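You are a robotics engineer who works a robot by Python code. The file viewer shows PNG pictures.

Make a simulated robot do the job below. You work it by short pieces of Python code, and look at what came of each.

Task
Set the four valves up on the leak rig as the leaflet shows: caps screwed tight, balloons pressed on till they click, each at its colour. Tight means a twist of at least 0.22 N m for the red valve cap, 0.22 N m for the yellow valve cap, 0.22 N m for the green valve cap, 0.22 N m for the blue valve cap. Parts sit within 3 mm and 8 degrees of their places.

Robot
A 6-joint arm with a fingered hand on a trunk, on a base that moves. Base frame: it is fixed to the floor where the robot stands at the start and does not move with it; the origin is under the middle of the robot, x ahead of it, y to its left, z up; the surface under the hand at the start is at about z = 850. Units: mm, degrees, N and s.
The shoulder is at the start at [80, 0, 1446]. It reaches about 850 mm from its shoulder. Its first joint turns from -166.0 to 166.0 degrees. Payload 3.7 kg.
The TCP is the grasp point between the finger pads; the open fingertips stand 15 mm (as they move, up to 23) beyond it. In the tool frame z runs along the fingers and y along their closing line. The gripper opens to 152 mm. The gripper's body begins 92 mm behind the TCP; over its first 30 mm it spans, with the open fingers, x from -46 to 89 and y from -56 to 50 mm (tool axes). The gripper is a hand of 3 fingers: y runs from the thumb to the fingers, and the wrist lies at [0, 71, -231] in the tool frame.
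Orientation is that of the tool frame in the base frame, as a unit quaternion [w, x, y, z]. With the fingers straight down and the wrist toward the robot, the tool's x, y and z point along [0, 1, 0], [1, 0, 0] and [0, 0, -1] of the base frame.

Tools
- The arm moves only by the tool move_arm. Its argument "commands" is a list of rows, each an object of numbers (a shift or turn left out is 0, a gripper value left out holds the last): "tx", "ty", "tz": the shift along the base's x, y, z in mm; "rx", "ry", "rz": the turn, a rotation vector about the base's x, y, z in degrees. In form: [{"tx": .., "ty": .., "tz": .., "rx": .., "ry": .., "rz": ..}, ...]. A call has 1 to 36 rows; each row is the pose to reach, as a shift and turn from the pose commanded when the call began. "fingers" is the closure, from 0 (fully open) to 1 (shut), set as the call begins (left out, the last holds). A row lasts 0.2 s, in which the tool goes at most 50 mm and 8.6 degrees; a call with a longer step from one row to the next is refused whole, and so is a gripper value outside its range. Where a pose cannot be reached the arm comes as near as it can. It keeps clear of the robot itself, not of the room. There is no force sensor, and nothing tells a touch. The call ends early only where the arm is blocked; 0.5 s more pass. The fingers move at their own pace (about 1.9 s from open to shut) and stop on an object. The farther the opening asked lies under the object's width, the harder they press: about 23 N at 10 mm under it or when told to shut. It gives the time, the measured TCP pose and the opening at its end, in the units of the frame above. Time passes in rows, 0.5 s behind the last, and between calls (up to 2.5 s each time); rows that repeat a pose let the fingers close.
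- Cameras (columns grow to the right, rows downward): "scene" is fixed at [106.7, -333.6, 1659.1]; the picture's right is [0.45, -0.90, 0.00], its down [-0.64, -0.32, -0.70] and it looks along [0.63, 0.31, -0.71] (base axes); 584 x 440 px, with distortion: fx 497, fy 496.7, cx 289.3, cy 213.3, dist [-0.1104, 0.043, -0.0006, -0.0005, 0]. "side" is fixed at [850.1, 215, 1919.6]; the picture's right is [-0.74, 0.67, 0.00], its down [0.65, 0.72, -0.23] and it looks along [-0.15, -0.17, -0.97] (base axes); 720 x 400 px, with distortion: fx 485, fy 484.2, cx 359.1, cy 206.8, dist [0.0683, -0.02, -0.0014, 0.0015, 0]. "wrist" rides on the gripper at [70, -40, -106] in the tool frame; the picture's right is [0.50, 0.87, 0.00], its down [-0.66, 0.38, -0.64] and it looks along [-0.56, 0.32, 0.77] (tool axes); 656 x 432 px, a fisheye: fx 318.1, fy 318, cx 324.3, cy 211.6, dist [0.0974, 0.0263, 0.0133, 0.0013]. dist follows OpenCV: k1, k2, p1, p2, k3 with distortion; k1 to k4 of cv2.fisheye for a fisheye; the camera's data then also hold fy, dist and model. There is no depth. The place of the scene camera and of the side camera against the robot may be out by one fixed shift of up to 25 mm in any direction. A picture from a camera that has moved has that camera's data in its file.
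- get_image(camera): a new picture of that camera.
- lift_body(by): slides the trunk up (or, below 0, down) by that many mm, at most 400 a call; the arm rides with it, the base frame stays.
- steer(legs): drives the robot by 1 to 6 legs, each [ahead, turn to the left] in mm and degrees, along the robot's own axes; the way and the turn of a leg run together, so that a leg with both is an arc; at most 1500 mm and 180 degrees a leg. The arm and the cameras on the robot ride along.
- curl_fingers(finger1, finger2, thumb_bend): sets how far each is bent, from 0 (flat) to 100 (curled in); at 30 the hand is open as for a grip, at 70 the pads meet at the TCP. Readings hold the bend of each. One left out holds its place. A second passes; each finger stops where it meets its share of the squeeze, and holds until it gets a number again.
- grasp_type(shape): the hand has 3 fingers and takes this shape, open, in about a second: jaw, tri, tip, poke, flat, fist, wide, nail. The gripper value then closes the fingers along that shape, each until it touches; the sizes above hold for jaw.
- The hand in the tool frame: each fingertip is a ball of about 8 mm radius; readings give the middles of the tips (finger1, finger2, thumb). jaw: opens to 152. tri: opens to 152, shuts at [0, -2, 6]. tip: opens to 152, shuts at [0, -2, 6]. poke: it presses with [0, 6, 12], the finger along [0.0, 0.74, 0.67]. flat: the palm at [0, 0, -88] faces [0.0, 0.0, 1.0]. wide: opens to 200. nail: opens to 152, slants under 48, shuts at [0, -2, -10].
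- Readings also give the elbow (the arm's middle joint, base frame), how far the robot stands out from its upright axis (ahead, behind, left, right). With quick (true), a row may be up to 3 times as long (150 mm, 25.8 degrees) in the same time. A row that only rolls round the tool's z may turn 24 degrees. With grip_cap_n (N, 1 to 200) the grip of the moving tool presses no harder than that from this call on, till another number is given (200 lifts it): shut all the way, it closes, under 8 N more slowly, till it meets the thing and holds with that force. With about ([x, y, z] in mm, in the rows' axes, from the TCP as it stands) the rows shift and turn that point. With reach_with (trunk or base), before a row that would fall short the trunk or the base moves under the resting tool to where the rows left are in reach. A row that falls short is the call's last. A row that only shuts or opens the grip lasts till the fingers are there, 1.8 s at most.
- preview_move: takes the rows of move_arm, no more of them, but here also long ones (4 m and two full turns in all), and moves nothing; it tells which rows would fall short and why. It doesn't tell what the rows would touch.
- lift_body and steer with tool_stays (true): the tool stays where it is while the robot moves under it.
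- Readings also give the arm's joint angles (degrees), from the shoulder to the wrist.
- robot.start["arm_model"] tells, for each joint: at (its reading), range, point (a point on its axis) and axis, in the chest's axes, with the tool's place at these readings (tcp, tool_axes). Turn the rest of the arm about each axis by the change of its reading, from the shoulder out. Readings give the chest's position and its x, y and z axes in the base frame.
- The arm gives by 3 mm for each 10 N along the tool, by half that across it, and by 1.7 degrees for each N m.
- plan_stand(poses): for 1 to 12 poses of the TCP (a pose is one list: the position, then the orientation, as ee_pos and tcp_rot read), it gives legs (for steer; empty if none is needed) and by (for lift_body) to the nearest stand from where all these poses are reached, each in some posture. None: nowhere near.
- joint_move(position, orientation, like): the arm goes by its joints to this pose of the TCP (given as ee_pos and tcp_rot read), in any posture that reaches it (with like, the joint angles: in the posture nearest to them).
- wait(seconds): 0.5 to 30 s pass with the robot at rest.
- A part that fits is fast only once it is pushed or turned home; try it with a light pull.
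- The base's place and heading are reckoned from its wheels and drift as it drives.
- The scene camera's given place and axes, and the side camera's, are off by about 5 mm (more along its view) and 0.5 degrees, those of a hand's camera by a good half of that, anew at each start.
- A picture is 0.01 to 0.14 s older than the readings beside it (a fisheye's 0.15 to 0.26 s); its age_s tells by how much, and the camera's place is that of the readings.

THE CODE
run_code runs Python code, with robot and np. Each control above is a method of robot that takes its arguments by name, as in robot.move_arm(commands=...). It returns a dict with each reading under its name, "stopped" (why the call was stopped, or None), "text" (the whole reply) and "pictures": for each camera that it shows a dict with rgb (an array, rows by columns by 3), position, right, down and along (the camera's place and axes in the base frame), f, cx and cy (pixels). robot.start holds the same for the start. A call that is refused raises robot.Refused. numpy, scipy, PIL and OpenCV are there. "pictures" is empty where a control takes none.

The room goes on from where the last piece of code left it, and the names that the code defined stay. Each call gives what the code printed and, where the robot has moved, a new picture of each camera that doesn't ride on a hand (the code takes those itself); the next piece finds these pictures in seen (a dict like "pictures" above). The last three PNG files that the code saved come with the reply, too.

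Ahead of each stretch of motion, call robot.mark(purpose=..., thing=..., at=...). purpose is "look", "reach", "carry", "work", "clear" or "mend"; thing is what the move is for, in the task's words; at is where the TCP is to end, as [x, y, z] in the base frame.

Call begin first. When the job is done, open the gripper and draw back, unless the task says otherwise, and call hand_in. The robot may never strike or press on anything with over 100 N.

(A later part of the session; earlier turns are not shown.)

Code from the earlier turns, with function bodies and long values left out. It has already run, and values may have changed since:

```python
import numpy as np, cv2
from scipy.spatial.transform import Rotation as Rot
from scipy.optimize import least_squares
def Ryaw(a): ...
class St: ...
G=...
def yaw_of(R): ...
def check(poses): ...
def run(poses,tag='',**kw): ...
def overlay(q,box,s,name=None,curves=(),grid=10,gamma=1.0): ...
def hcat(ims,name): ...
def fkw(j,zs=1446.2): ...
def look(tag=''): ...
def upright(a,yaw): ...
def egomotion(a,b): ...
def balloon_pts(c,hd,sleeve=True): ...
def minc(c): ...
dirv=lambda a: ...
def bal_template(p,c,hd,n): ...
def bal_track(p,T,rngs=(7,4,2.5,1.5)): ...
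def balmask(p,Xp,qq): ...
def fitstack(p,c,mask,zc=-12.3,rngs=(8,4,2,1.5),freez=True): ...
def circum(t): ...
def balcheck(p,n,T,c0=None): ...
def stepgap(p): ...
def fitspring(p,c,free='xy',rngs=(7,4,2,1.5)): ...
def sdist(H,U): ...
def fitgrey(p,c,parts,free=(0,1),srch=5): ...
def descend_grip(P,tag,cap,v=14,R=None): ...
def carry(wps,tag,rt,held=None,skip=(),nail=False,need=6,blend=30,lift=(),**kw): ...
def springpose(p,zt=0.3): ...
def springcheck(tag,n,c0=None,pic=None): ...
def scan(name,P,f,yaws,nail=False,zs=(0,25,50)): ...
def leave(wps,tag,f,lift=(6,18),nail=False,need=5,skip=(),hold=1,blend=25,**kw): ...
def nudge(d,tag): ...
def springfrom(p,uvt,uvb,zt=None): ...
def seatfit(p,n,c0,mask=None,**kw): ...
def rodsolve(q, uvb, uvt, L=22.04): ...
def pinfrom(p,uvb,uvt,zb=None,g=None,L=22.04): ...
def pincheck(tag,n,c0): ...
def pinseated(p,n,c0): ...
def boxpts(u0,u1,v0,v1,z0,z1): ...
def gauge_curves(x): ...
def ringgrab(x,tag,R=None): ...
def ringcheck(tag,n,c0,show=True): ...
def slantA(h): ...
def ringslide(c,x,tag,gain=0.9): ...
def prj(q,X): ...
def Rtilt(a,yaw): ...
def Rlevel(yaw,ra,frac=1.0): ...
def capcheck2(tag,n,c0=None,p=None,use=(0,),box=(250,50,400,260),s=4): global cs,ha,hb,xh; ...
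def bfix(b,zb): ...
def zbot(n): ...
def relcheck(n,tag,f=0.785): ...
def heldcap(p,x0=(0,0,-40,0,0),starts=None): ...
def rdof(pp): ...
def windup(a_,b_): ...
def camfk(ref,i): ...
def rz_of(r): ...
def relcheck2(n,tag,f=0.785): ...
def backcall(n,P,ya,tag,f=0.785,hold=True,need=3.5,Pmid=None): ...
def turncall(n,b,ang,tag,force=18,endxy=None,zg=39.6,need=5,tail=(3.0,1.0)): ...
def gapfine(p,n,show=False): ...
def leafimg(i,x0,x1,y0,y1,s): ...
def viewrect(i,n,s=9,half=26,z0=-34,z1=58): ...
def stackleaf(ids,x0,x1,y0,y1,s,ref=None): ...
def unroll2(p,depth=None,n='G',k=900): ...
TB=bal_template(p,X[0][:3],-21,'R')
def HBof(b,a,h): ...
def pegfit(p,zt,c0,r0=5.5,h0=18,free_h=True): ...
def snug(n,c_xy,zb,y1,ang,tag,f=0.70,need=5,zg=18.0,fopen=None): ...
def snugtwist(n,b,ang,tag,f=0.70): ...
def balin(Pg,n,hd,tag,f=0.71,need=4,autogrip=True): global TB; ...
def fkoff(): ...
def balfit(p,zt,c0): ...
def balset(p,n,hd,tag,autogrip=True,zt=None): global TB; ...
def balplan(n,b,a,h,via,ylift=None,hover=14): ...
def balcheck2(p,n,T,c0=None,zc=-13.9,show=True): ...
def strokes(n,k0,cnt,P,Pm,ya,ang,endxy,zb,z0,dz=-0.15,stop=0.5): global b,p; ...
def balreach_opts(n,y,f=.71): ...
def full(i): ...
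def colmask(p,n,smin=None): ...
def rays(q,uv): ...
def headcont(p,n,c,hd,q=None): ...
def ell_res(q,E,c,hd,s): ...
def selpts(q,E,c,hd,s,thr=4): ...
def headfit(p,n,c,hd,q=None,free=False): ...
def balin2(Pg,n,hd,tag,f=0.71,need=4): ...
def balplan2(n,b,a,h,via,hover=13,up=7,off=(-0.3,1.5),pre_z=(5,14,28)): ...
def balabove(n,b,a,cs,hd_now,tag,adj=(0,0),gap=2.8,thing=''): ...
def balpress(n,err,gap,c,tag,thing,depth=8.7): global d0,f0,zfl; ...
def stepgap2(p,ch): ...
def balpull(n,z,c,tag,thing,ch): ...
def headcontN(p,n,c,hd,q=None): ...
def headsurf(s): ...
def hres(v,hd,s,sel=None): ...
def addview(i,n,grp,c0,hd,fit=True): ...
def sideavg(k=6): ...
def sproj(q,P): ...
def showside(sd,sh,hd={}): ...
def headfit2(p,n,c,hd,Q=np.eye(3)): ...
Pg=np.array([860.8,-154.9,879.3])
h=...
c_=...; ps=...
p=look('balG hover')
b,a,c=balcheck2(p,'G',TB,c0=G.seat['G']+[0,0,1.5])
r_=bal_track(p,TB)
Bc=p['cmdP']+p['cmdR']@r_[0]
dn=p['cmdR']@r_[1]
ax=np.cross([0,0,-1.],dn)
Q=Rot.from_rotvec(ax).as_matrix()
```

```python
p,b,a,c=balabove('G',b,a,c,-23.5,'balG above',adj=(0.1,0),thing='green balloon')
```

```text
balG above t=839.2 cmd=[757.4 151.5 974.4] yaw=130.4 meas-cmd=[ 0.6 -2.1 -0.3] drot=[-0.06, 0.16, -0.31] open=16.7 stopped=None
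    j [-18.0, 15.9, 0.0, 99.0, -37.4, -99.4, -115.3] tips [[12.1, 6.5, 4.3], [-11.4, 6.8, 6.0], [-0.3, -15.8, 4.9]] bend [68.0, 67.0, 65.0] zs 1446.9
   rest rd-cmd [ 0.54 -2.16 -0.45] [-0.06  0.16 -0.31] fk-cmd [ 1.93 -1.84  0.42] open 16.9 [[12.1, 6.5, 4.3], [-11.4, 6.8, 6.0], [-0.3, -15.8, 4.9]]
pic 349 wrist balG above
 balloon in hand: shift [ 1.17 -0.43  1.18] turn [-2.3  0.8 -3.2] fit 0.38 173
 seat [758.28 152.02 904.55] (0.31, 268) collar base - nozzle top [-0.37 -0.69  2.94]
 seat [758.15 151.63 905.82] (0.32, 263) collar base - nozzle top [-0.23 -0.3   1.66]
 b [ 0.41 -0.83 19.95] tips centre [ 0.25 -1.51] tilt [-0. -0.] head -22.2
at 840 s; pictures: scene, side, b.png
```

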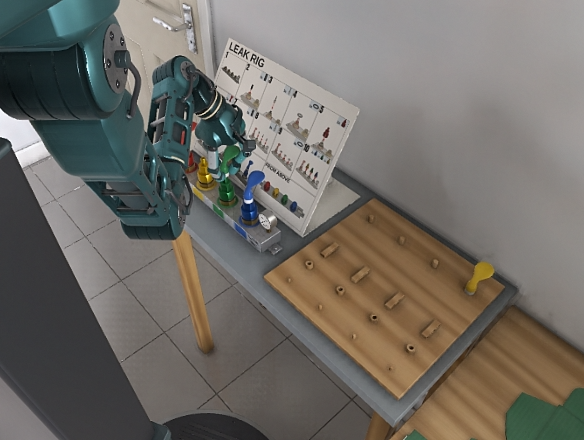

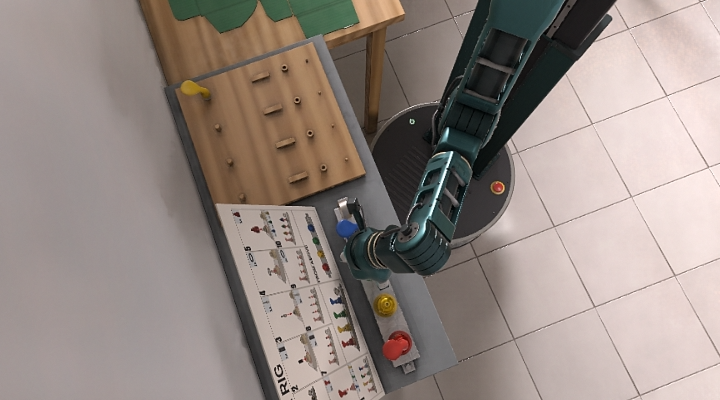

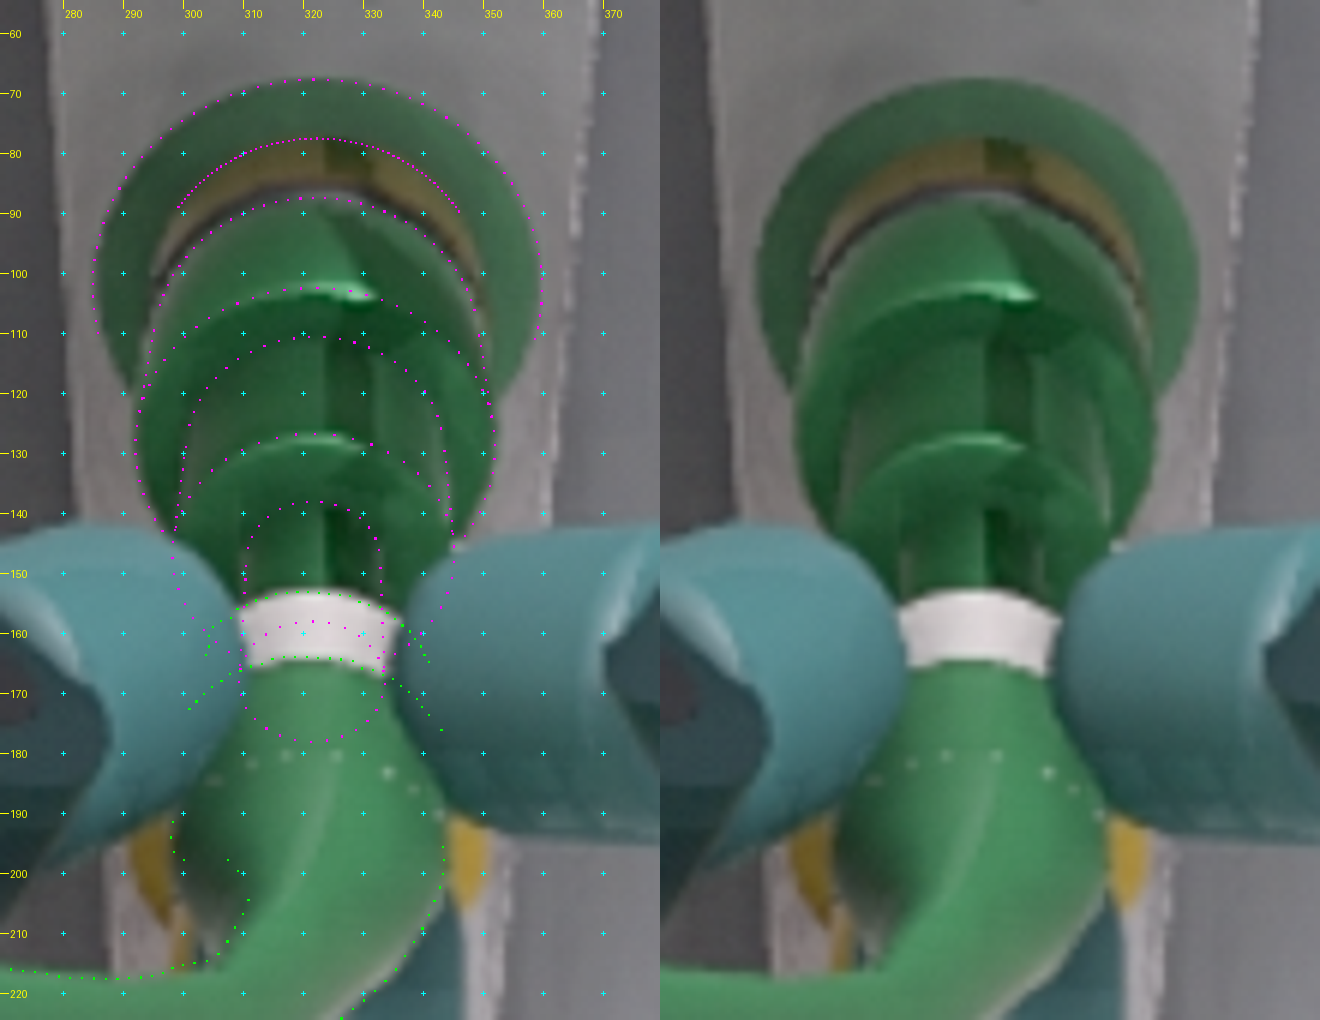

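```python
cG=c.copy(); cG[2]=905.3
p,b,a,c=balpress('G',(-0.3,-0.45),2.2,cG,'balG','green balloon',depth=9.2)
```

```text
balG dip t=840.6 cmd=[757.7 151.9 965.4] yaw=130.4 meas-cmd=[ 0.6 -1.5 -0.7] drot=[-0.06, 0.16, -0.2] open=16.9 stopped=None
    j [-18.1, 15.5, 0.0, 97.4, -37.2, -97.7, -114.0] tips [[12.1, 6.5, 4.3], [-11.4, 6.8, 6.0], [-0.3, -15.8, 4.9]] bend [68.0, 67.0, 65.0] zs 1446.9
dz [ 0.1   0.65 -0.3 ] [-0.21  0.44 -0.74]
balG press t=842.3 cmd=[757.7 151.9 944.2] yaw=130.4 meas-cmd=[ 1.4 -1.   7.5] drot=[0.1, -0.27, -0.2] open=18.0 stopped=None
    j [-18.1, 15.2, 0.0, 94.7, -37.1, -95.1, -111.9] tips [[12.1, 7.0, 3.1], [-12.2, 6.8, 5.4], [0.2, -14.7, 4.8]] bend [68.0, 68.0, 65.0] zs 1448.1
   rest rd-cmd [ 1.44 -1.01  7.45] [ 0.1  -0.27 -0.2 ] fk-cmd [ 4.43 -0.56  8.24] open 18.1 [[12.1, 7.0, 3.1], [-12.2, 6.8, 5.4], [0.2, -14.7, 4.8]]
pic 350 wrist balG press
dz [0.9  1.15 7.9 ] [2.51 1.28 7.83]
 balloon in hand: shift [ 1.21 -0.14  2.84] turn [-2.6  1.1 -2.8] fit 0.39 155
 seat [757.57 151.08 898.8 ] (0.34, 205) collar base - nozzle top [  0.58   0.85 -19.85]
 seat [757.47 150.66 899.98] (0.36, 207) collar base - nozzle top [  0.68   1.27 -21.03]
 b [ 0.29 -0.65 18.29] tips centre [ 0.01 -0.48] tilt [-0.3 -0.3] head -21.9
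at 843 s; pictures: scene, side, b.png
```

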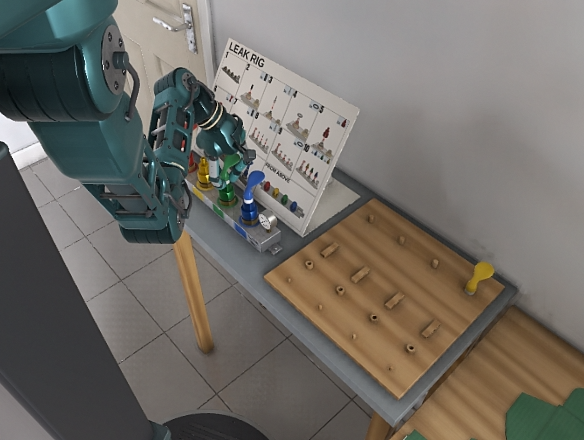

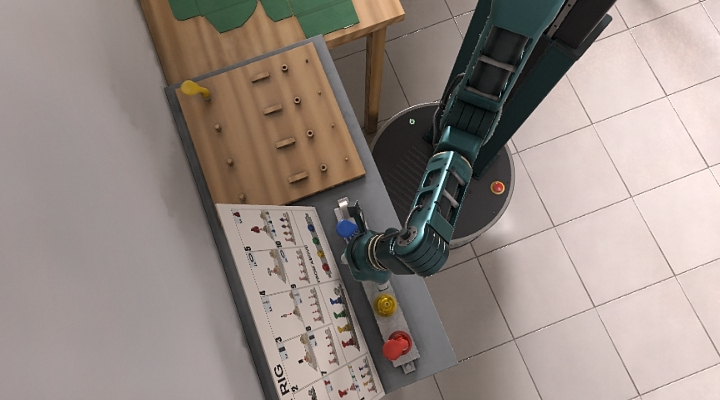

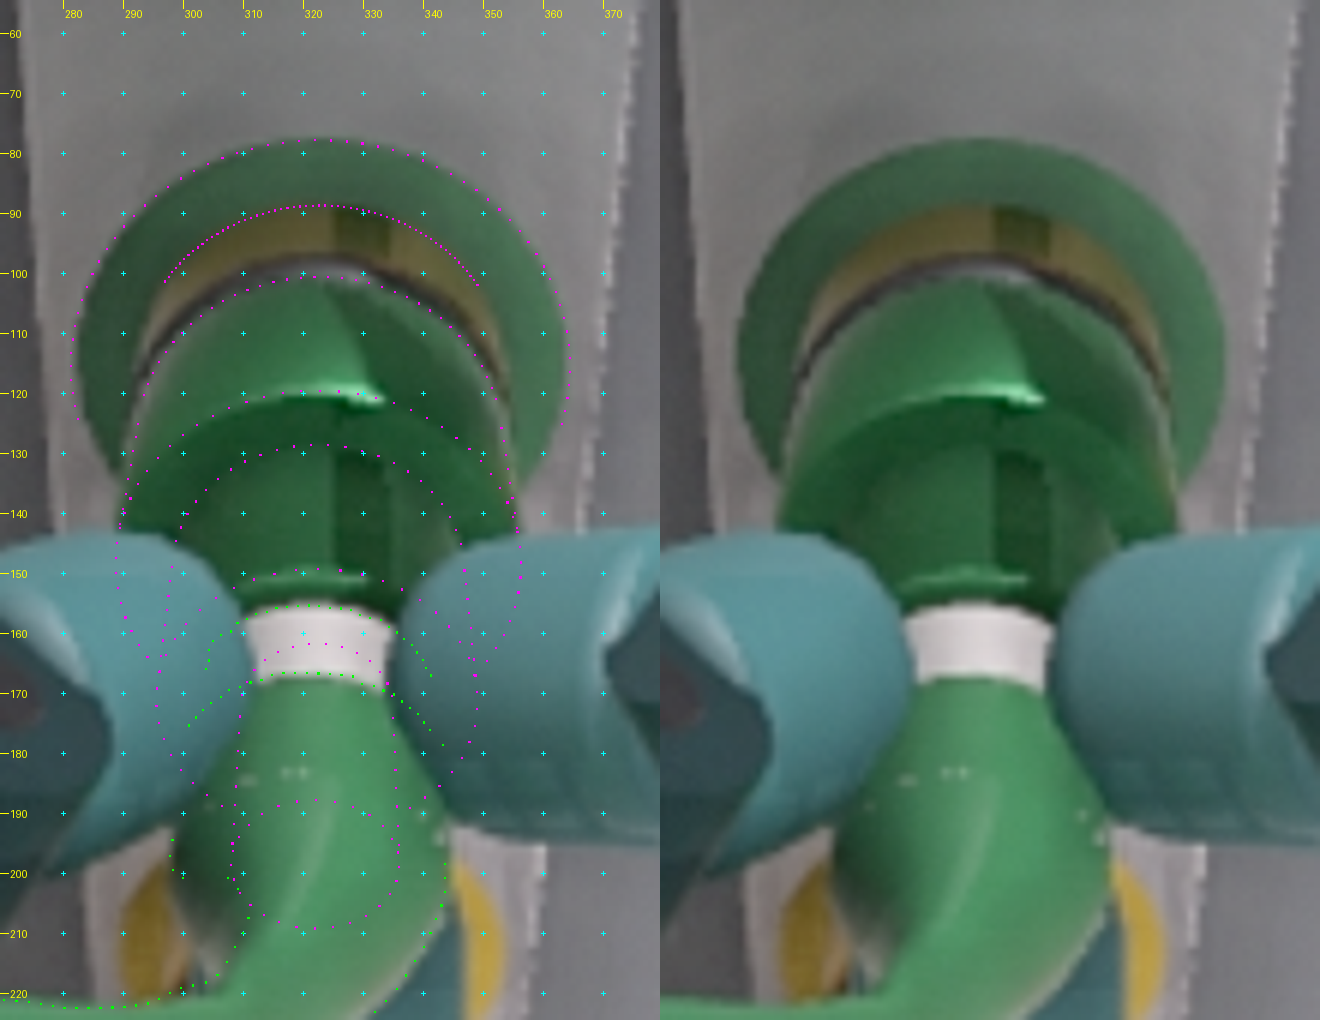

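```python
p,b,a,c=balpull('G',956.2,cG,'balG','green balloon',1)
```

```text
balG pull t=843.9 cmd=[757.7 151.9 956.2] yaw=130.4 meas-cmd=[ 1.9 -0.8 -1.2] drot=[0.05, 0.2, -0.2] open=17.8 stopped=None
    j [-18.2, 15.3, 0.0, 95.4, -37.1, -96.1, -112.6] tips [[12.0, 6.5, 4.8], [-12.2, 6.8, 5.4], [0.2, -14.7, 4.8]] bend [68.0, 68.0, 65.0] zs 1445.8
   rest rd-cmd [ 0.54 -0.41  0.8 ] [ 0.2   0.13 -0.41] fk-cmd [ 2.9  -0.11 -0.21] open 17.7 [[12.0, 6.5, 4.8], [-12.2, 6.8, 5.4], [0.1, -15.8, 5.5]]
pic 351 wrist balG pull
gap pressed (150.5, 155.5, 5.0) pulled (142.95, 153.3, 10.35)
 balloon in hand: shift [ 0.65 -0.31  1.53] turn [-1.3  0.9 -0.2] fit 0.27 159
 seat [757.04 150.15 907.3 ] (0.31, 221) collar base - nozzle top [  0.66   2.   -17.71]
 seat [757.11 150.39 906.62] (0.29, 221) collar base - nozzle top [  0.58   1.76 -17.03]
 b [ 0.55 -0.2  19.61] tips centre [-0.2  -1.32] tilt [-0.   0.9] head -19.2
at 844 s; pictures: scene, side, b.png
```

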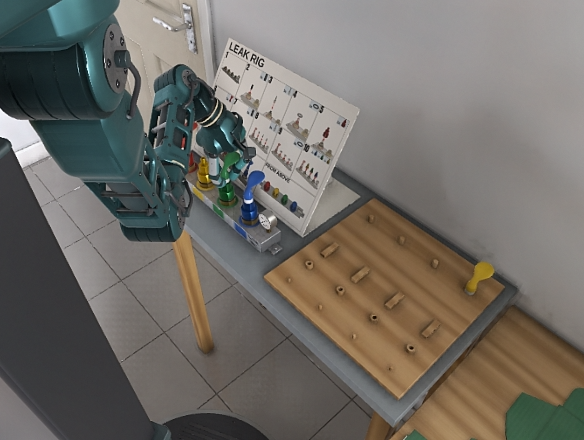

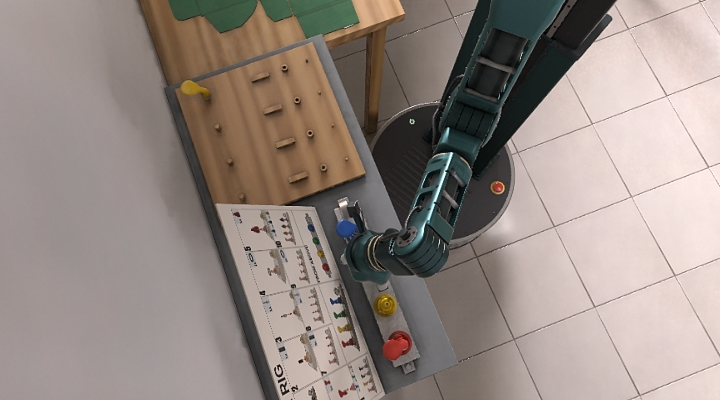

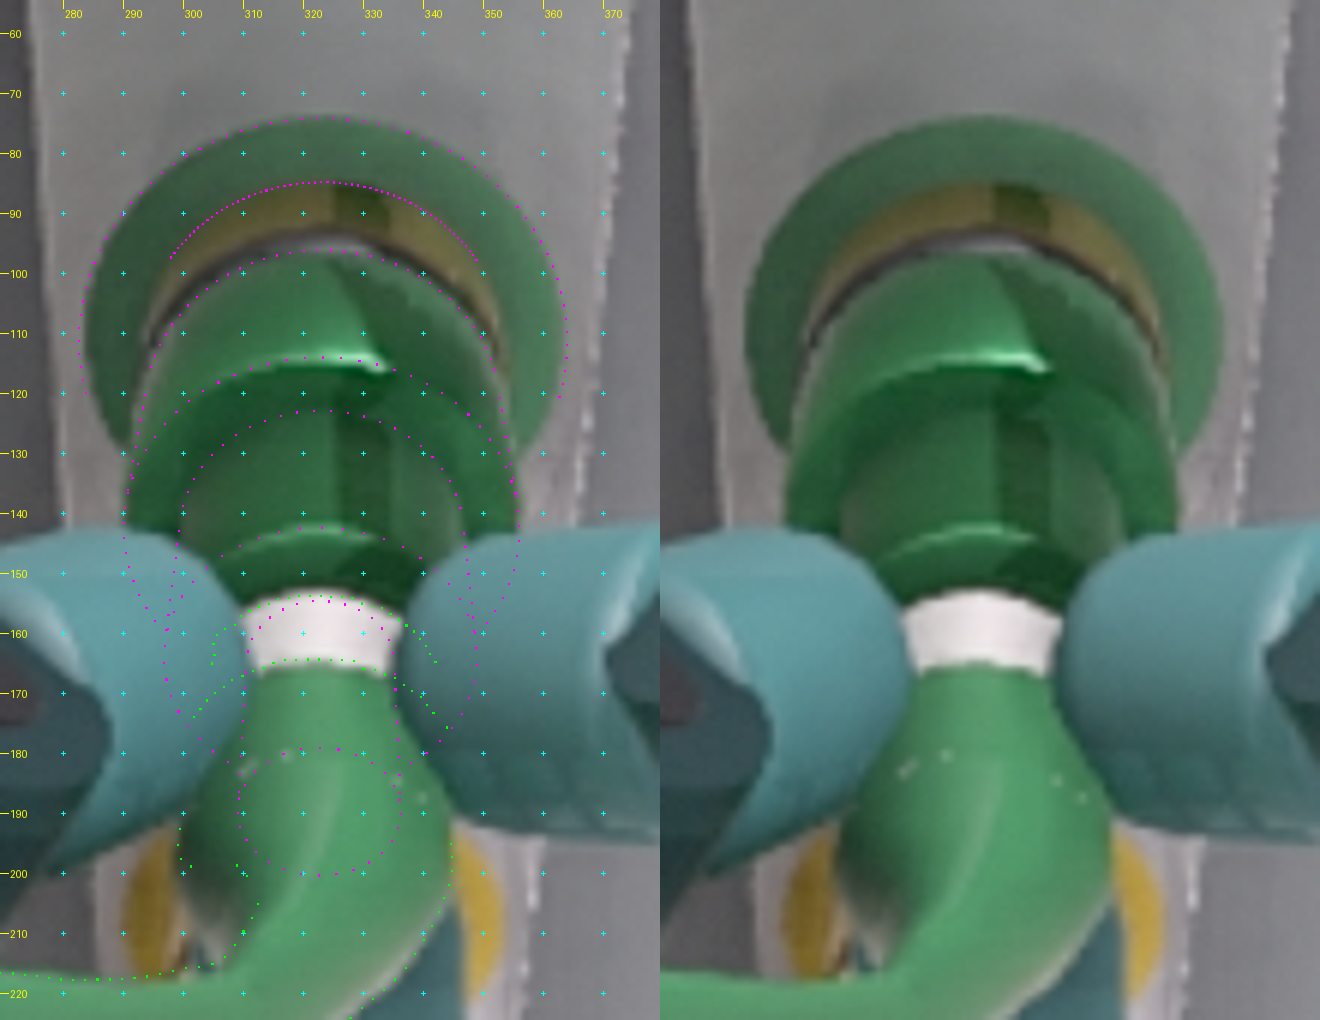

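```python
P0=G.P.copy()
robot.mark(purpose='mend',thing='green balloon: lift it clear after the pull freed it',at=[float(P0[0]),float(P0[1]),976.0])
run([(np.array([P0[0],P0[1]-.2,z]),G.R) for z in (962,970,975.5)],'balG clear')
p=look('balG clear'); b,a,c=balcheck2(p,'G',TB,c0=cG)
```

```text
balG clear t=845.5 cmd=[757.7 151.7 975.5] yaw=130.4 meas-cmd=[ 1.7 -2.1 -0.5] drot=[0.2, 0.13, -0.41] open=17.4 stopped=None
    j [-18.2, 16.1, 0.0, 99.0, -37.5, -99.5, -115.2] tips [[12.0, 6.5, 4.8], [-12.2, 6.8, 5.4], [0.1, -15.8, 5.5]] bend [67.0, 68.0, 65.0] zs 1446.0
   rest rd-cmd [ 1.64 -2.01 -0.8 ] [ 0.01  0.31 -0.41] fk-cmd [ 1.82 -0.68 -0.63] open 17.4 [[12.0, 6.5, 4.8], [-12.2, 6.8, 5.4], [0.1, -15.8, 5.5]]
pic 352 wrist balG clear
 balloon in hand: shift [ 0.61 -0.73  1.73] turn [-1.7 -0.3 -3.4] fit 0.36 171
 seat [758.21 151.18 905.3 ] (0.27, 268) collar base - nozzle top [-0.28  0.22  3.76]
 seat [758.15 151.05 905.74] (0.28, 267) collar base - nozzle top [-0.22  0.36  3.32]
 b [ 0.72 -0.76 19.41] tips centre [-0.2  -1.32] tilt [1.1 0.5] head -22.5
at 846 s; pictures: scene, side, b.png
```

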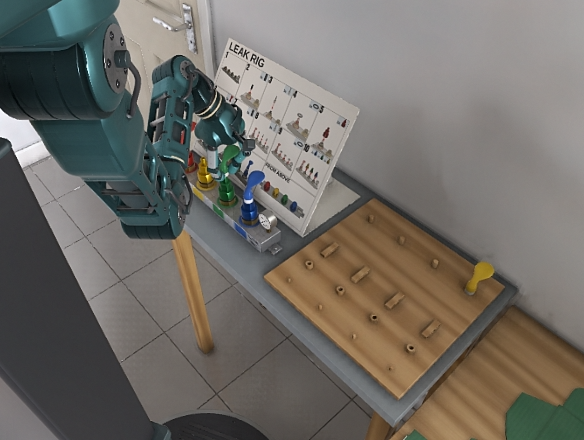

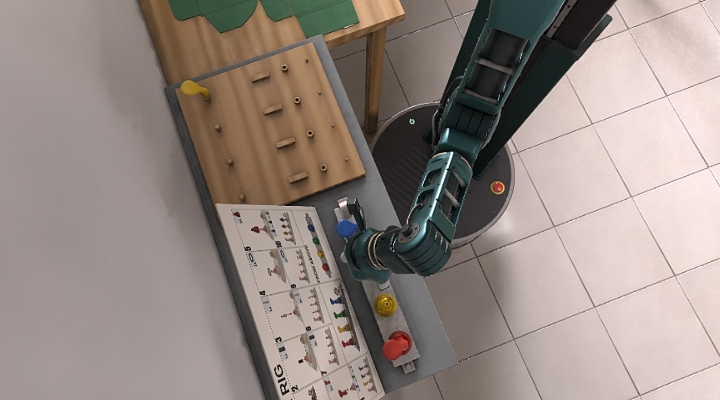

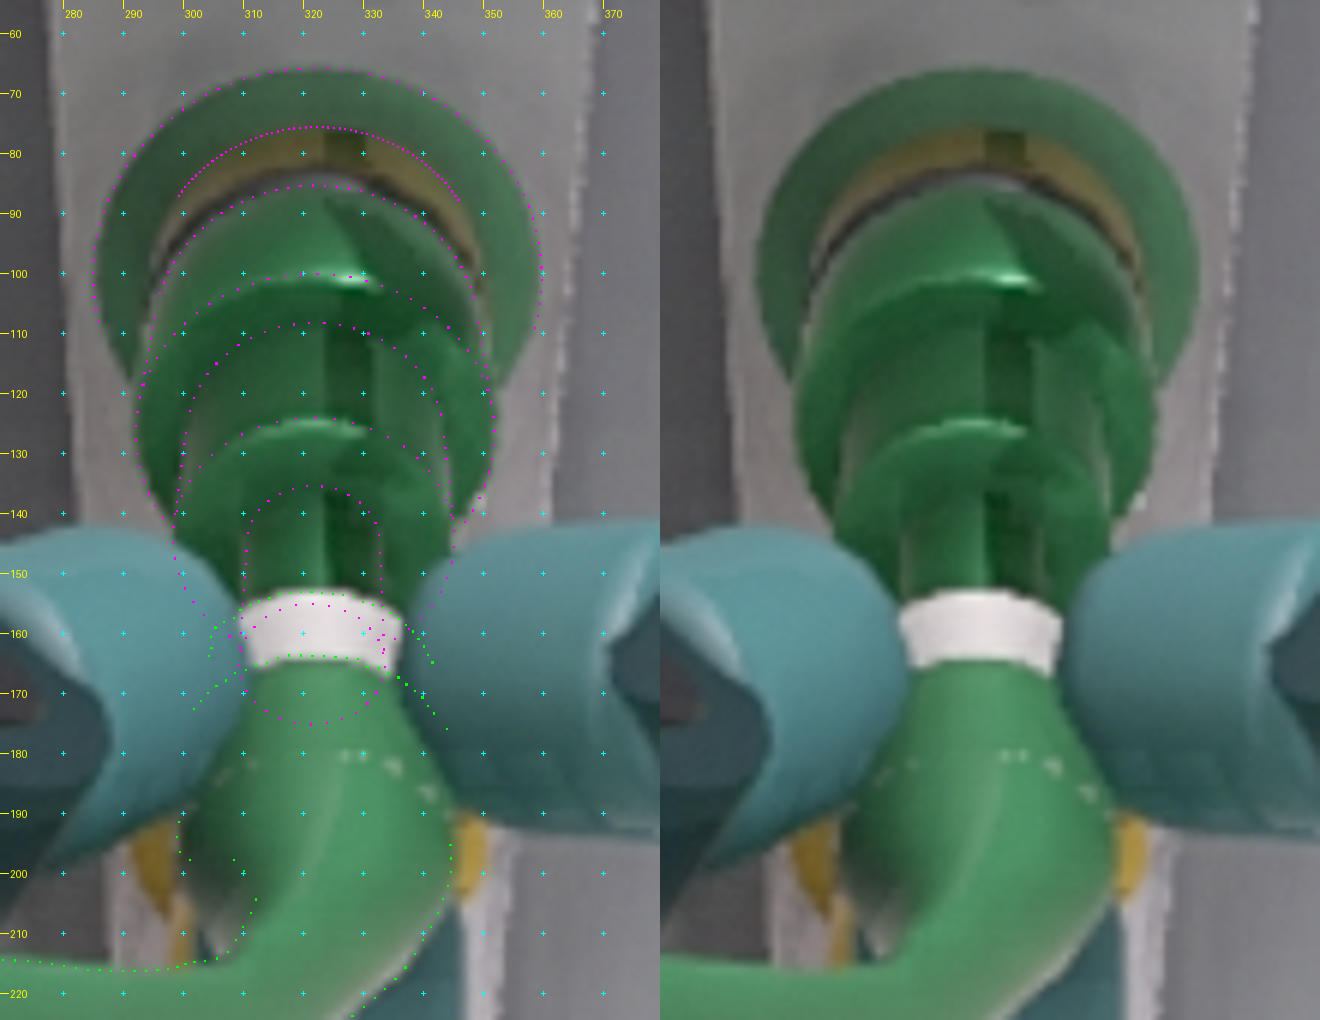

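```python
Rn=upright(a,yaw_of(G.R)%360+0.8); Rn=Rot.from_rotvec(0.75*Rot.from_matrix(Rn@G.R.T).as_rotvec()).as_matrix()@G.R
Bt=np.array([758.15,151.15,0]); P0=Bt-Rn@b; P0[2]=G.P[2]; zfl=G.P[2]-3.5-18.8; d0=np.array(G.last['ee_pos'])-G.P; f0=fkoff(); print(P0,zfl)
robot.mark(purpose='work',thing='green balloon: press on till it clicks',at=[float(round(P0[0],1)),float(round(P0[1],1)),float(round(zfl-10.3,1))])
run([(P0-[0,0,2],Rn),(P0-[0,0,9.5],Rn)],'balG dip2')
d1=np.array(G.last['ee_pos'])-G.P; print('dz',d1-d0,fkoff()-f0)
if d1[2]-d0[2]<2.2:
    run([(np.array([P0[0],P0[1],z]),Rn) for z in (P0[2]-15,P0[2]-20,zfl-1.5,zfl-4.5,zfl-7.5,zfl-10.3,zfl-10.3)],'balG press2')
p=look('balG press2'); print('dz',np.array(G.last['ee_pos'])-G.P-d0,fkoff()-f0,stepgap2(p,1))
b,a,c=balcheck2(p,'G',TB,c0=cG-[0,0,7.5])
```

```text
[758.15 151.57 975.5 ] 953.2
balG dip2 t=847.0 cmd=[758.2 151.6 966. ] yaw=131.0 meas-cmd=[ 0.9 -0.3 -0.5] drot=[0.08, 0.21, -0.07] open=17.2 stopped=None
    j [-18.1, 16.3, 0.0, 96.4, -37.1, -98.0, -115.1] tips [[13.2, 7.2, 4.8], [-12.2, 6.8, 5.4], [-0.3, -15.1, 4.8]] bend [67.0, 68.0, 65.0] zs 1446.9
dz [-0.7   1.74  0.3 ] [0.26 0.19 0.25]
balG press2 t=848.6 cmd=[758.2 151.6 942.9] yaw=131.0 meas-cmd=[ 1.3 -1.8  6.7] drot=[0.03, -0.3, -0.04] open=18.1 stopped=None
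    j [-18.1, 15.8, 0.0, 93.7, -36.9, -95.0, -113.0] tips [[11.6, 6.5, 4.1], [-12.2, 6.8, 5.4], [-0.3, -15.1, 4.8]] bend [68.0, 68.0, 65.0] zs 1446.5
   rest rd-cmd [ 1.15 -1.77  6.7 ] [ 0.03 -0.3  -0.04] fk-cmd [ 3.92 -0.37  6.41] open 18.1 [[11.6, 6.5, 4.1], [-12.2, 6.8, 5.4], [-0.3, -15.1, 4.8]]
pic 353 wrist balG press2
dz [-0.5   0.24  7.5 ] [2.1  0.3  7.05] (151.0, 155.75, 4.75)
 balloon in hand: shift [ 0.71 -0.13  3.27] turn [-1.5  0.3 -0.6] fit 0.3 157
 seat [757.63 150.85 897.8 ] (0.29, 192) collar base - nozzle top [  0.48   0.9  -19.78]
 seat [757.53 150.49 898.88] (0.3, 199) collar base - nozzle top [  0.59   1.26 -20.85]
 b [ 0.31 -0.26 17.87] tips centre [-0.4  -0.97] tilt [-0.3  0.3] head -19.0
at 849 s; pictures: scene, side, b.png
```

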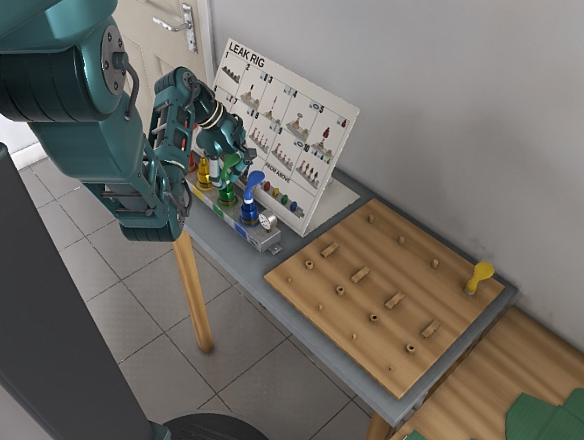

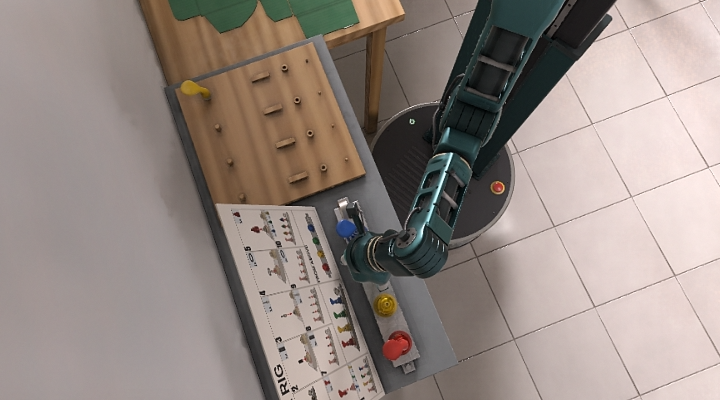

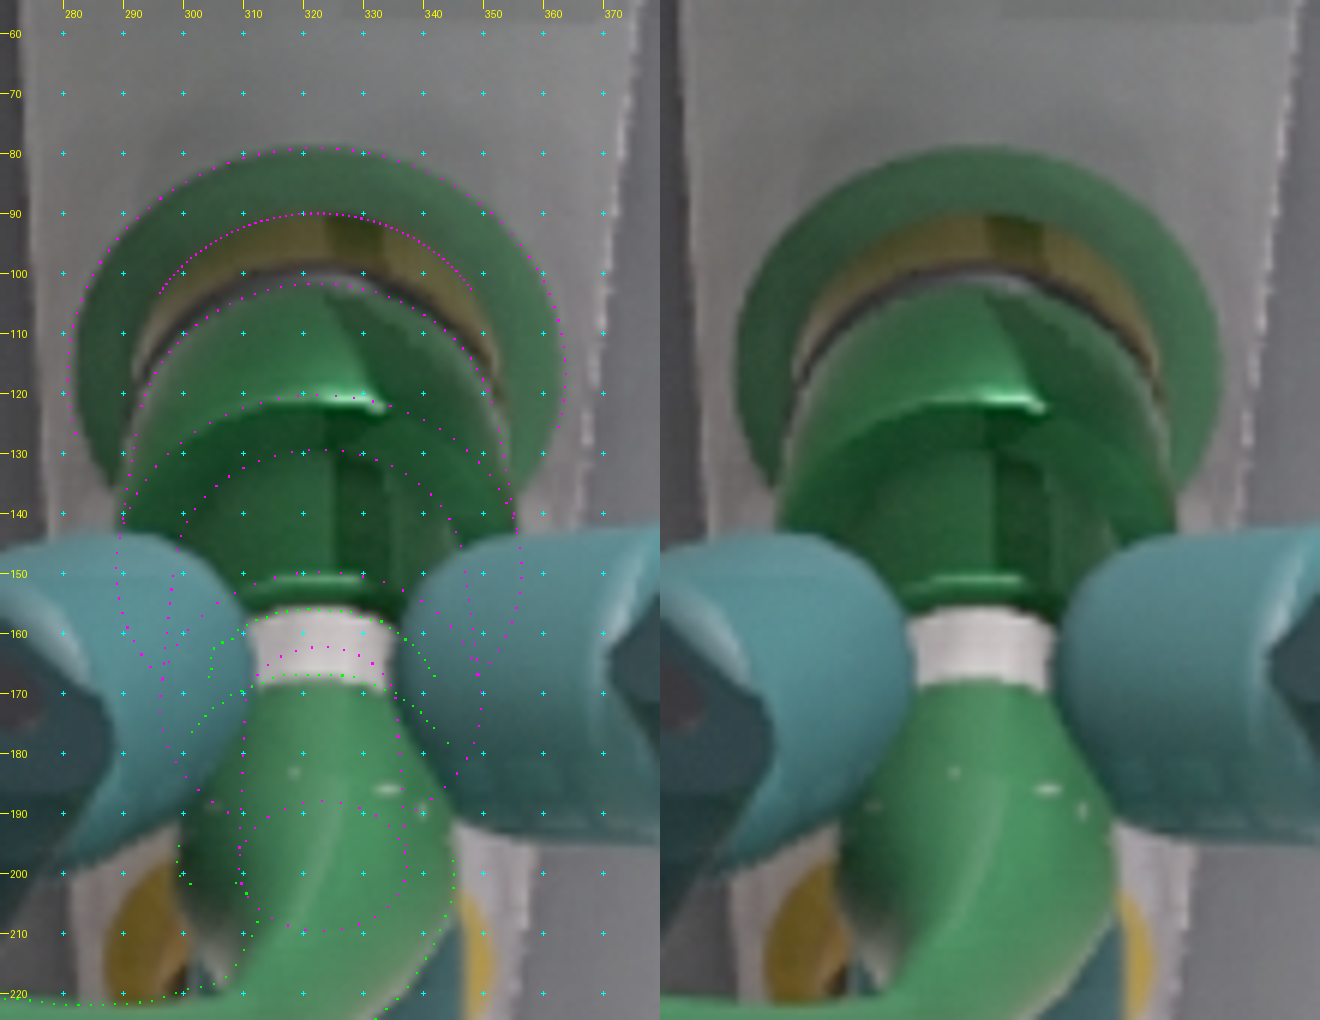

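```python
p,b,a,c=balpull('G',953.8,cG,'balG2','green balloon',1)
```

```text
balG2 pull t=850.2 cmd=[758.2 151.6 953.8] yaw=131.0 meas-cmd=[ 1.6 -0.6 -0.7] drot=[-0.17, 0.24, -0.07] open=17.1 stopped=None
    j [-18.0, 15.6, 0.0, 94.6, -36.9, -95.9, -113.7] tips [[12.4, 6.9, 5.3], [-12.0, 6.6, 5.8], [-0.1, -16.6, 4.9]] bend [68.0, 67.0, 65.0] zs 1447.7
   rest rd-cmd [ 1.65 -0.67 -0.7 ] [-0.17  0.24 -0.18] fk-cmd [ 1.86 -1.51 -0.04] open 17.3 [[12.4, 6.9, 5.3], [-12.0, 6.6, 5.8], [0.0, -15.2, 5.0]]
pic 354 wrist balG2 pull
gap pressed (151.0, 155.75, 4.75) pulled (149.75, 154.45, 4.7)
 balloon in hand: shift [ 0.83 -0.08  1.74] turn [-1.1  0.5  0.1] fit 0.36 169
 seat [758.44 150.93 907.3 ] (0.3, 203) collar base - nozzle top [ -0.22   1.02 -19.9 ]
 seat [758.4  150.83 907.61] (0.29, 203) collar base - nozzle top [ -0.18   1.13 -20.21]
 b [ 0.14 -0.2  19.4 ] tips centre [ 0.29 -0.84] tilt [-0.4  0.7] head -18.4
at 851 s; pictures: scene, side, b.png
```

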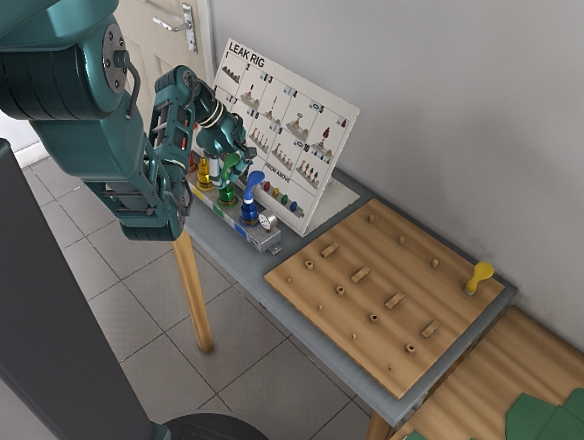

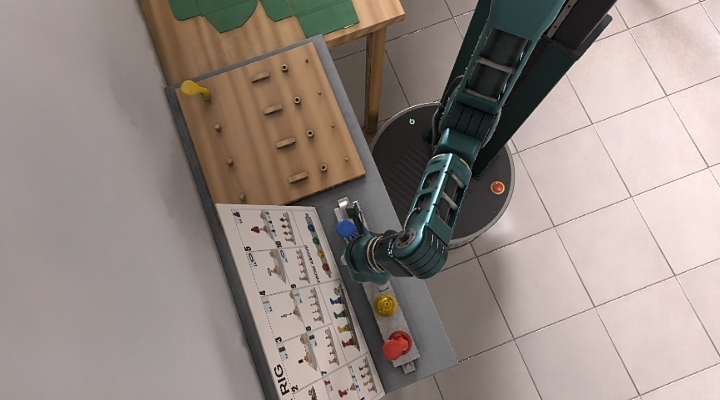

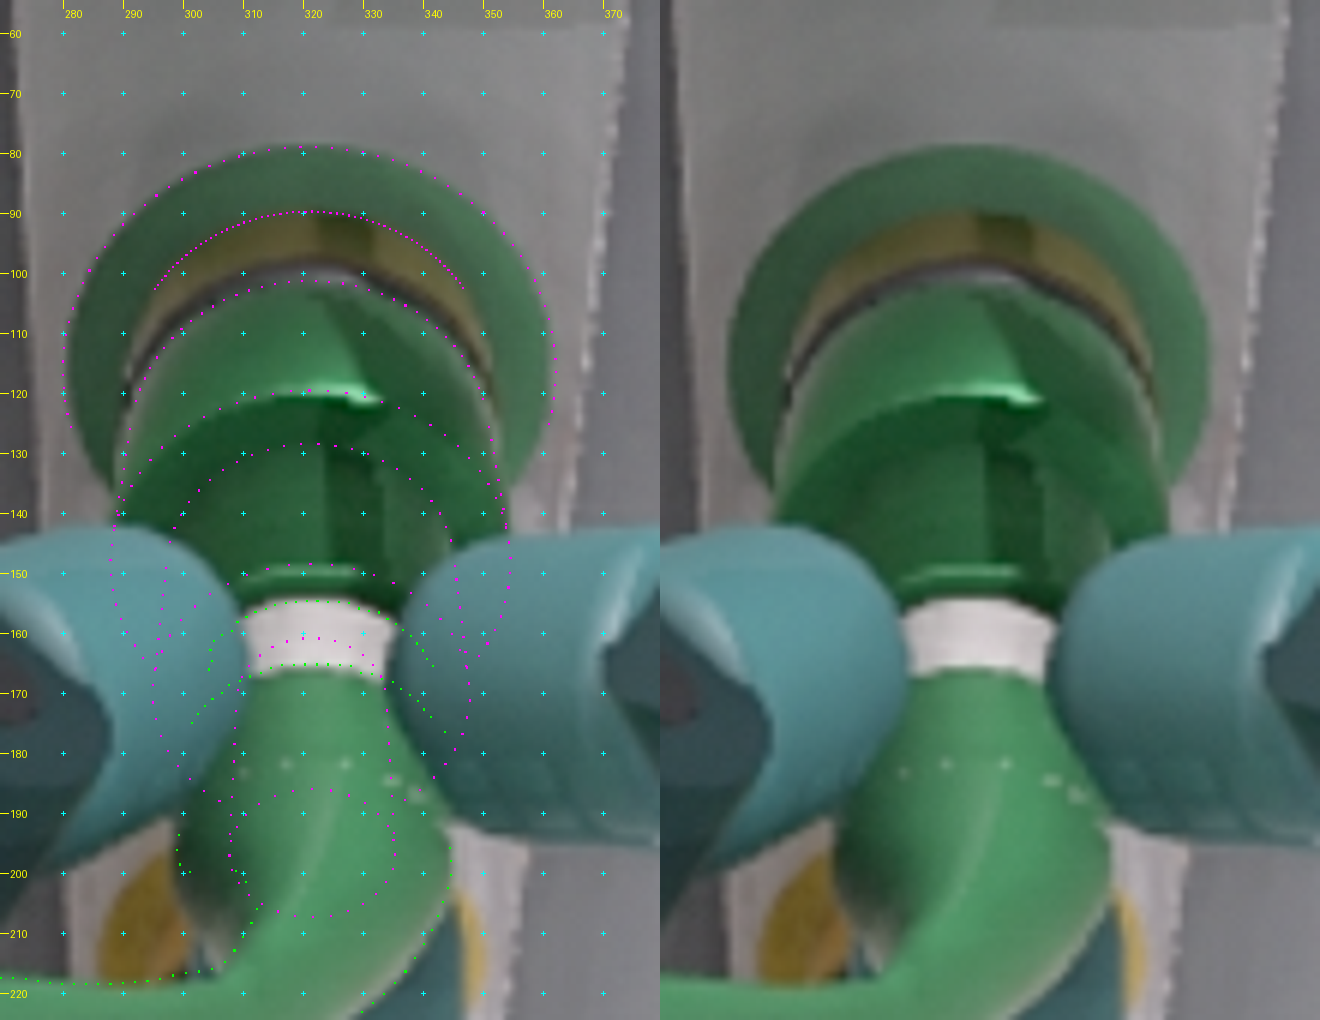

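```python
for t in G.log:
    if any(k in t[0] for k in ('balR above 2','balR dip 2','balR press','balR pull','balR click','balR clear','balB above','balB dip','balB press','balB pull','balG above','balG dip','balG press','balG pull','balG2','balG clear','pull balR')):
        r=t[3]; print('%-20s'%t[0],'t',r.get('time'),'cmd z %.1f'%t[1][2],'rd-cmd',np.round(np.array(r['ee_pos'])-t[1],1),'fk(const zs)-cmd',np.round(fkw(r['joint angles'],G.last['chest position'][2]*0+1446.6)[0]-t[1],1),'chest z',r['chest position'][2])
```

```text
balR press           t None cmd z 952.0 rd-cmd [ 1.8 -0.6  2.4] fk(const zs)-cmd [ 2.4 -1.   1.9] chest z 1445.9
balR press rest      t None cmd z 952.0 rd-cmd [ 1.8 -0.6  2.3] fk(const zs)-cmd [ 3.  -1.1  2.5] chest z 1445.9
balR click+pull      t None cmd z 958.5 rd-cmd [ 2.5 -1.5  1.7] fk(const zs)-cmd [ 3.1 -0.9  1.5] chest z 1446.5
balR pull rest       t None cmd z 958.5 rd-cmd [ 2.4 -1.6  1.3] fk(const zs)-cmd [ 2.4 -1.5  0.6] chest z 1446.5
balR clear           t None cmd z 976.5 rd-cmd [ 1.5 -1.   0.9] fk(const zs)-cmd [ 1.8 -0.6  1. ] chest z 1446.5
balR clear rest      t None cmd z 976.5 rd-cmd [ 1.6 -1.   0.9] fk(const zs)-cmd [ 1.8 -0.6  1. ] chest z 1446.5
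balR press2          t None cmd z 946.0 rd-cmd [ 1.6 -0.7  7. ] fk(const zs)-cmd [3.6 0.  6.6] chest z 1447.4
balR press2 rest     t None cmd z 946.0 rd-cmd [ 1.6 -0.7  7.1] fk(const zs)-cmd [3.6 0.  6.6] chest z 1447.4
balR pull2           t None cmd z 954.8 rd-cmd [ 0.6 -1.2 -0.1] fk(const zs)-cmd [ 2.2 -1.2  0.3] chest z 1446.8
balR pull2 rest      t None cmd z 954.8 rd-cmd [ 0.7 -1.2 -0.2] fk(const zs)-cmd [ 2.2 -1.2  0.3] chest z 1446.8
balR pull3           t None cmd z 956.1 rd-cmd [ 0.7 -1.2 -1.3] fk(const zs)-cmd [ 2.1 -0.7 -0.4] chest z 1446.7
balR pull3 rest      t None cmd z 956.1 rd-cmd [ 0.7 -1.1 -1.2] fk(const zs)-cmd [ 1.5 -0.7 -1. ] chest z 1446.8
pull balR off        t None cmd z 963.9 rd-cmd [ 1.3  0.6 -0.1] fk(const zs)-cmd [2.  0.  0.2] chest z 1446.6
pull balR off rest   t None cmd z 963.9 rd-cmd [ 1.3  0.7 -0.1] fk(const zs)-cmd [2.  0.  0.2] chest z 1446.6
balR above 2         t None cmd z 975.9 rd-cmd [ 1.2 -1.  -0.1] fk(const zs)-cmd [ 1.1 -0.6 -0.3] chest z 1446.5
balR above 2 rest    t None cmd z 975.9 rd-cmd [ 1.3 -1.  -0.2] fk(const zs)-cmd [ 1.7 -0.6  0.3] chest z 1446.5
balR dip 2           t None cmd z 966.9 rd-cmd [ 1.7 -0.6 -0.6] fk(const zs)-cmd [ 1.6 -0.3 -0. ] chest z 1446.5
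balR press 3         t None cmd z 945.3 rd-cmd [ 1.3 -1.7  8.4] fk(const zs)-cmd [ 3.8 -0.3  6.6] chest z 1447.2
balR press 3 rest    t None cmd z 945.3 rd-cmd [ 1.3 -1.8  8.4] fk(const zs)-cmd [ 3.8 -0.3  6.6] chest z 1447.2
balR pull 4          t None cmd z 956.0 rd-cmd [ 1.3 -1.4 -1.5] fk(const zs)-cmd [ 1.3 -1.6 -1.5] chest z 1445.8
balR pull 4 rest     t None cmd z 956.0 rd-cmd [ 1.4 -1.4 -1.4] fk(const zs)-cmd [ 1.7 -1.3 -1.1] chest z 1445.8
balB above           t None cmd z 974.1 rd-cmd [ 1.  -2.8  1.4] fk(const zs)-cmd [ 2.1 -1.8  1.7] chest z 1446.7
balB above rest      t None cmd z 974.1 rd-cmd [ 1.3 -2.5  1.4] fk(const zs)-cmd [ 2.1 -1.8  1.7] chest z 1446.7
balB dip             t None cmd z 965.1 rd-cmd [ 1.6 -1.4  0.1] fk(const zs)-cmd [ 2.5 -2.2 -0.2] chest z 1446.7
balB press           t None cmd z 943.5 rd-cmd [ 1.8 -1.3  7.3] fk(const zs)-cmd [ 4.4 -0.4  7.7] chest z 1445.8
balB press rest      t None cmd z 943.5 rd-cmd [ 1.9 -1.2  7.3] fk(const zs)-cmd [ 4.1 -1.2  7.2] chest z 1445.7
balB pull            t None cmd z 954.3 rd-cmd [ 1.2 -2.2 -0.8] fk(const zs)-cmd [ 2.2 -1.7 -0.6] chest z 1447.2
balB pull rest       t None cmd z 954.3 rd-cmd [ 1.3 -2.1 -0.4] fk(const zs)-cmd [ 2.1 -1.4 -0.7] chest z 1447.4
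balB pull2           t None cmd z 956.5 rd-cmd [ 0.8 -1.1 -2.4] fk(const zs)-cmd [ 1.6 -1.7 -1.9] chest z 1445.3
balB pull2 rest      t None cmd z 956.5 rd-cmd [ 0.9 -1.2 -2.5] fk(const zs)-cmd [ 1.9 -1.7 -2.3] chest z 1445.3
balG above           t None cmd z 974.4 rd-cmd [ 0.6 -2.1 -0.3] fk(const zs)-cmd [ 1.4 -2.   0. ] chest z 1446.9
balG above rest      t None cmd z 974.4 rd-cmd [ 0.5 -2.2 -0.4] fk(const zs)-cmd [ 1.9 -1.8  0.1] chest z 1446.9
balG dip             t None cmd z 965.4 rd-cmd [ 0.6 -1.5 -0.7] fk(const zs)-cmd [ 1.7 -1.4 -0.6] chest z 1446.9
balG press           t None cmd z 944.2 rd-cmd [ 1.4 -1.   7.5] fk(const zs)-cmd [ 4.4 -0.6  6.7] chest z 1448.1
balG press rest      t None cmd z 944.2 rd-cmd [ 1.4 -1.   7.5] fk(const zs)-cmd [ 4.4 -0.6  6.7] chest z 1448.1
balG pull            t None cmd z 956.2 rd-cmd [ 1.9 -0.8 -1.2] fk(const zs)-cmd [ 2.3 -0.4 -1.7] chest z 1445.8
balG pull rest       t None cmd z 956.2 rd-cmd [ 0.5 -0.4  0.8] fk(const zs)-cmd [ 2.9 -0.1  0.4] chest z 1446.0
balG clear           t None cmd z 975.5 rd-cmd [ 1.7 -2.1 -0.5] fk(const zs)-cmd [ 2.1 -0.6  0.5] chest z 1446.0
balG clear rest      t None cmd z 975.5 rd-cmd [ 1.6 -2.  -0.8] fk(const zs)-cmd [ 1.8 -0.7 -0. ] chest z 1446.0
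balG dip2            t None cmd z 966.0 rd-cmd [ 0.9 -0.3 -0.5] fk(const zs)-cmd [ 2.1 -0.5 -0.7] chest z 1446.9
balG press2          t None cmd z 942.9 rd-cmd [ 1.3 -1.8  6.7] fk(const zs)-cmd [4.6 0.4 7.2] chest z 1446.5
balG press2 rest     t None cmd z 942.9 rd-cmd [ 1.1 -1.8  6.7] fk(const zs)-cmd [ 3.9 -0.4  6.6] chest z 1446.4
balG2 pull           t None cmd z 953.8 rd-cmd [ 1.6 -0.6 -0.7] fk(const zs)-cmd [ 1.5 -1.6 -1.2] chest z 1447.7
balG2 pull rest      t None cmd z 953.8 rd-cmd [ 1.6 -0.7 -0.7] fk(const zs)-cmd [ 1.9 -1.5 -1.1] chest z 1447.7
at 851 s; pictures: none, as the robot has not moved
```

```python
run([(G.P+[0,0,0.8],G.R)],'balG2 pull2'); p=look('balG2 pull2'); print(stepgap2(p,1), fkw(G.last['joint angles'],1446.6)[0]-G.P)
b,a,c=balcheck2(p,'G',TB,c0=cG+[0,0,3]); print(egomotion(354,p['id'])[0])
```

```text
balG2 pull2 t=851.0 cmd=[758.2 151.6 954.6] yaw=131.0 meas-cmd=[ 1.4 -0.7 -1.4] drot=[-0.17, 0.24, -0.18] open=17.2 stopped=None
    j [-18.0, 15.6, 0.0, 94.7, -36.9, -95.9, -113.7] tips [[11.0, 6.8, 4.6], [-12.0, 6.6, 5.8], [0.0, -15.2, 5.0]] bend [68.0, 67.0, 65.0] zs 1447.7
   rest rd-cmd [ 1.55 -0.67 -1.4 ] [-0.17  0.24 -0.18] fk-cmd [ 1.55 -0.81 -1.61] open 17.2 [[12.0, 6.7, 4.6], [-12.0, 6.6, 5.8], [0.0, -15.2, 5.0]]
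pic 355 wrist balG2 pull2
(149.75, 154.45, 4.7) [ 1.55 -0.81 -1.51]
 balloon in hand: shift [ 0.97 -0.05  1.7 ] turn [-1.2  0.3 -0.3] fit 0.38 171
 seat [758.56 150.87 908.3 ] (0.28, 195) collar base - nozzle top [ -0.17   1.09 -20.14]
 seat [758.59 150.96 908.02] (0.26, 195) collar base - nozzle top [ -0.2    1.   -19.86]
 b [ 0.   -0.31 19.44] tips centre [ 0.03 -0.98] tilt [-0.3  0.7] head -18.8
[-0.16 -0.02 -0.8  -0.04  0.05 -0.01]
at 852 s; pictures: scene, side, b.png
```

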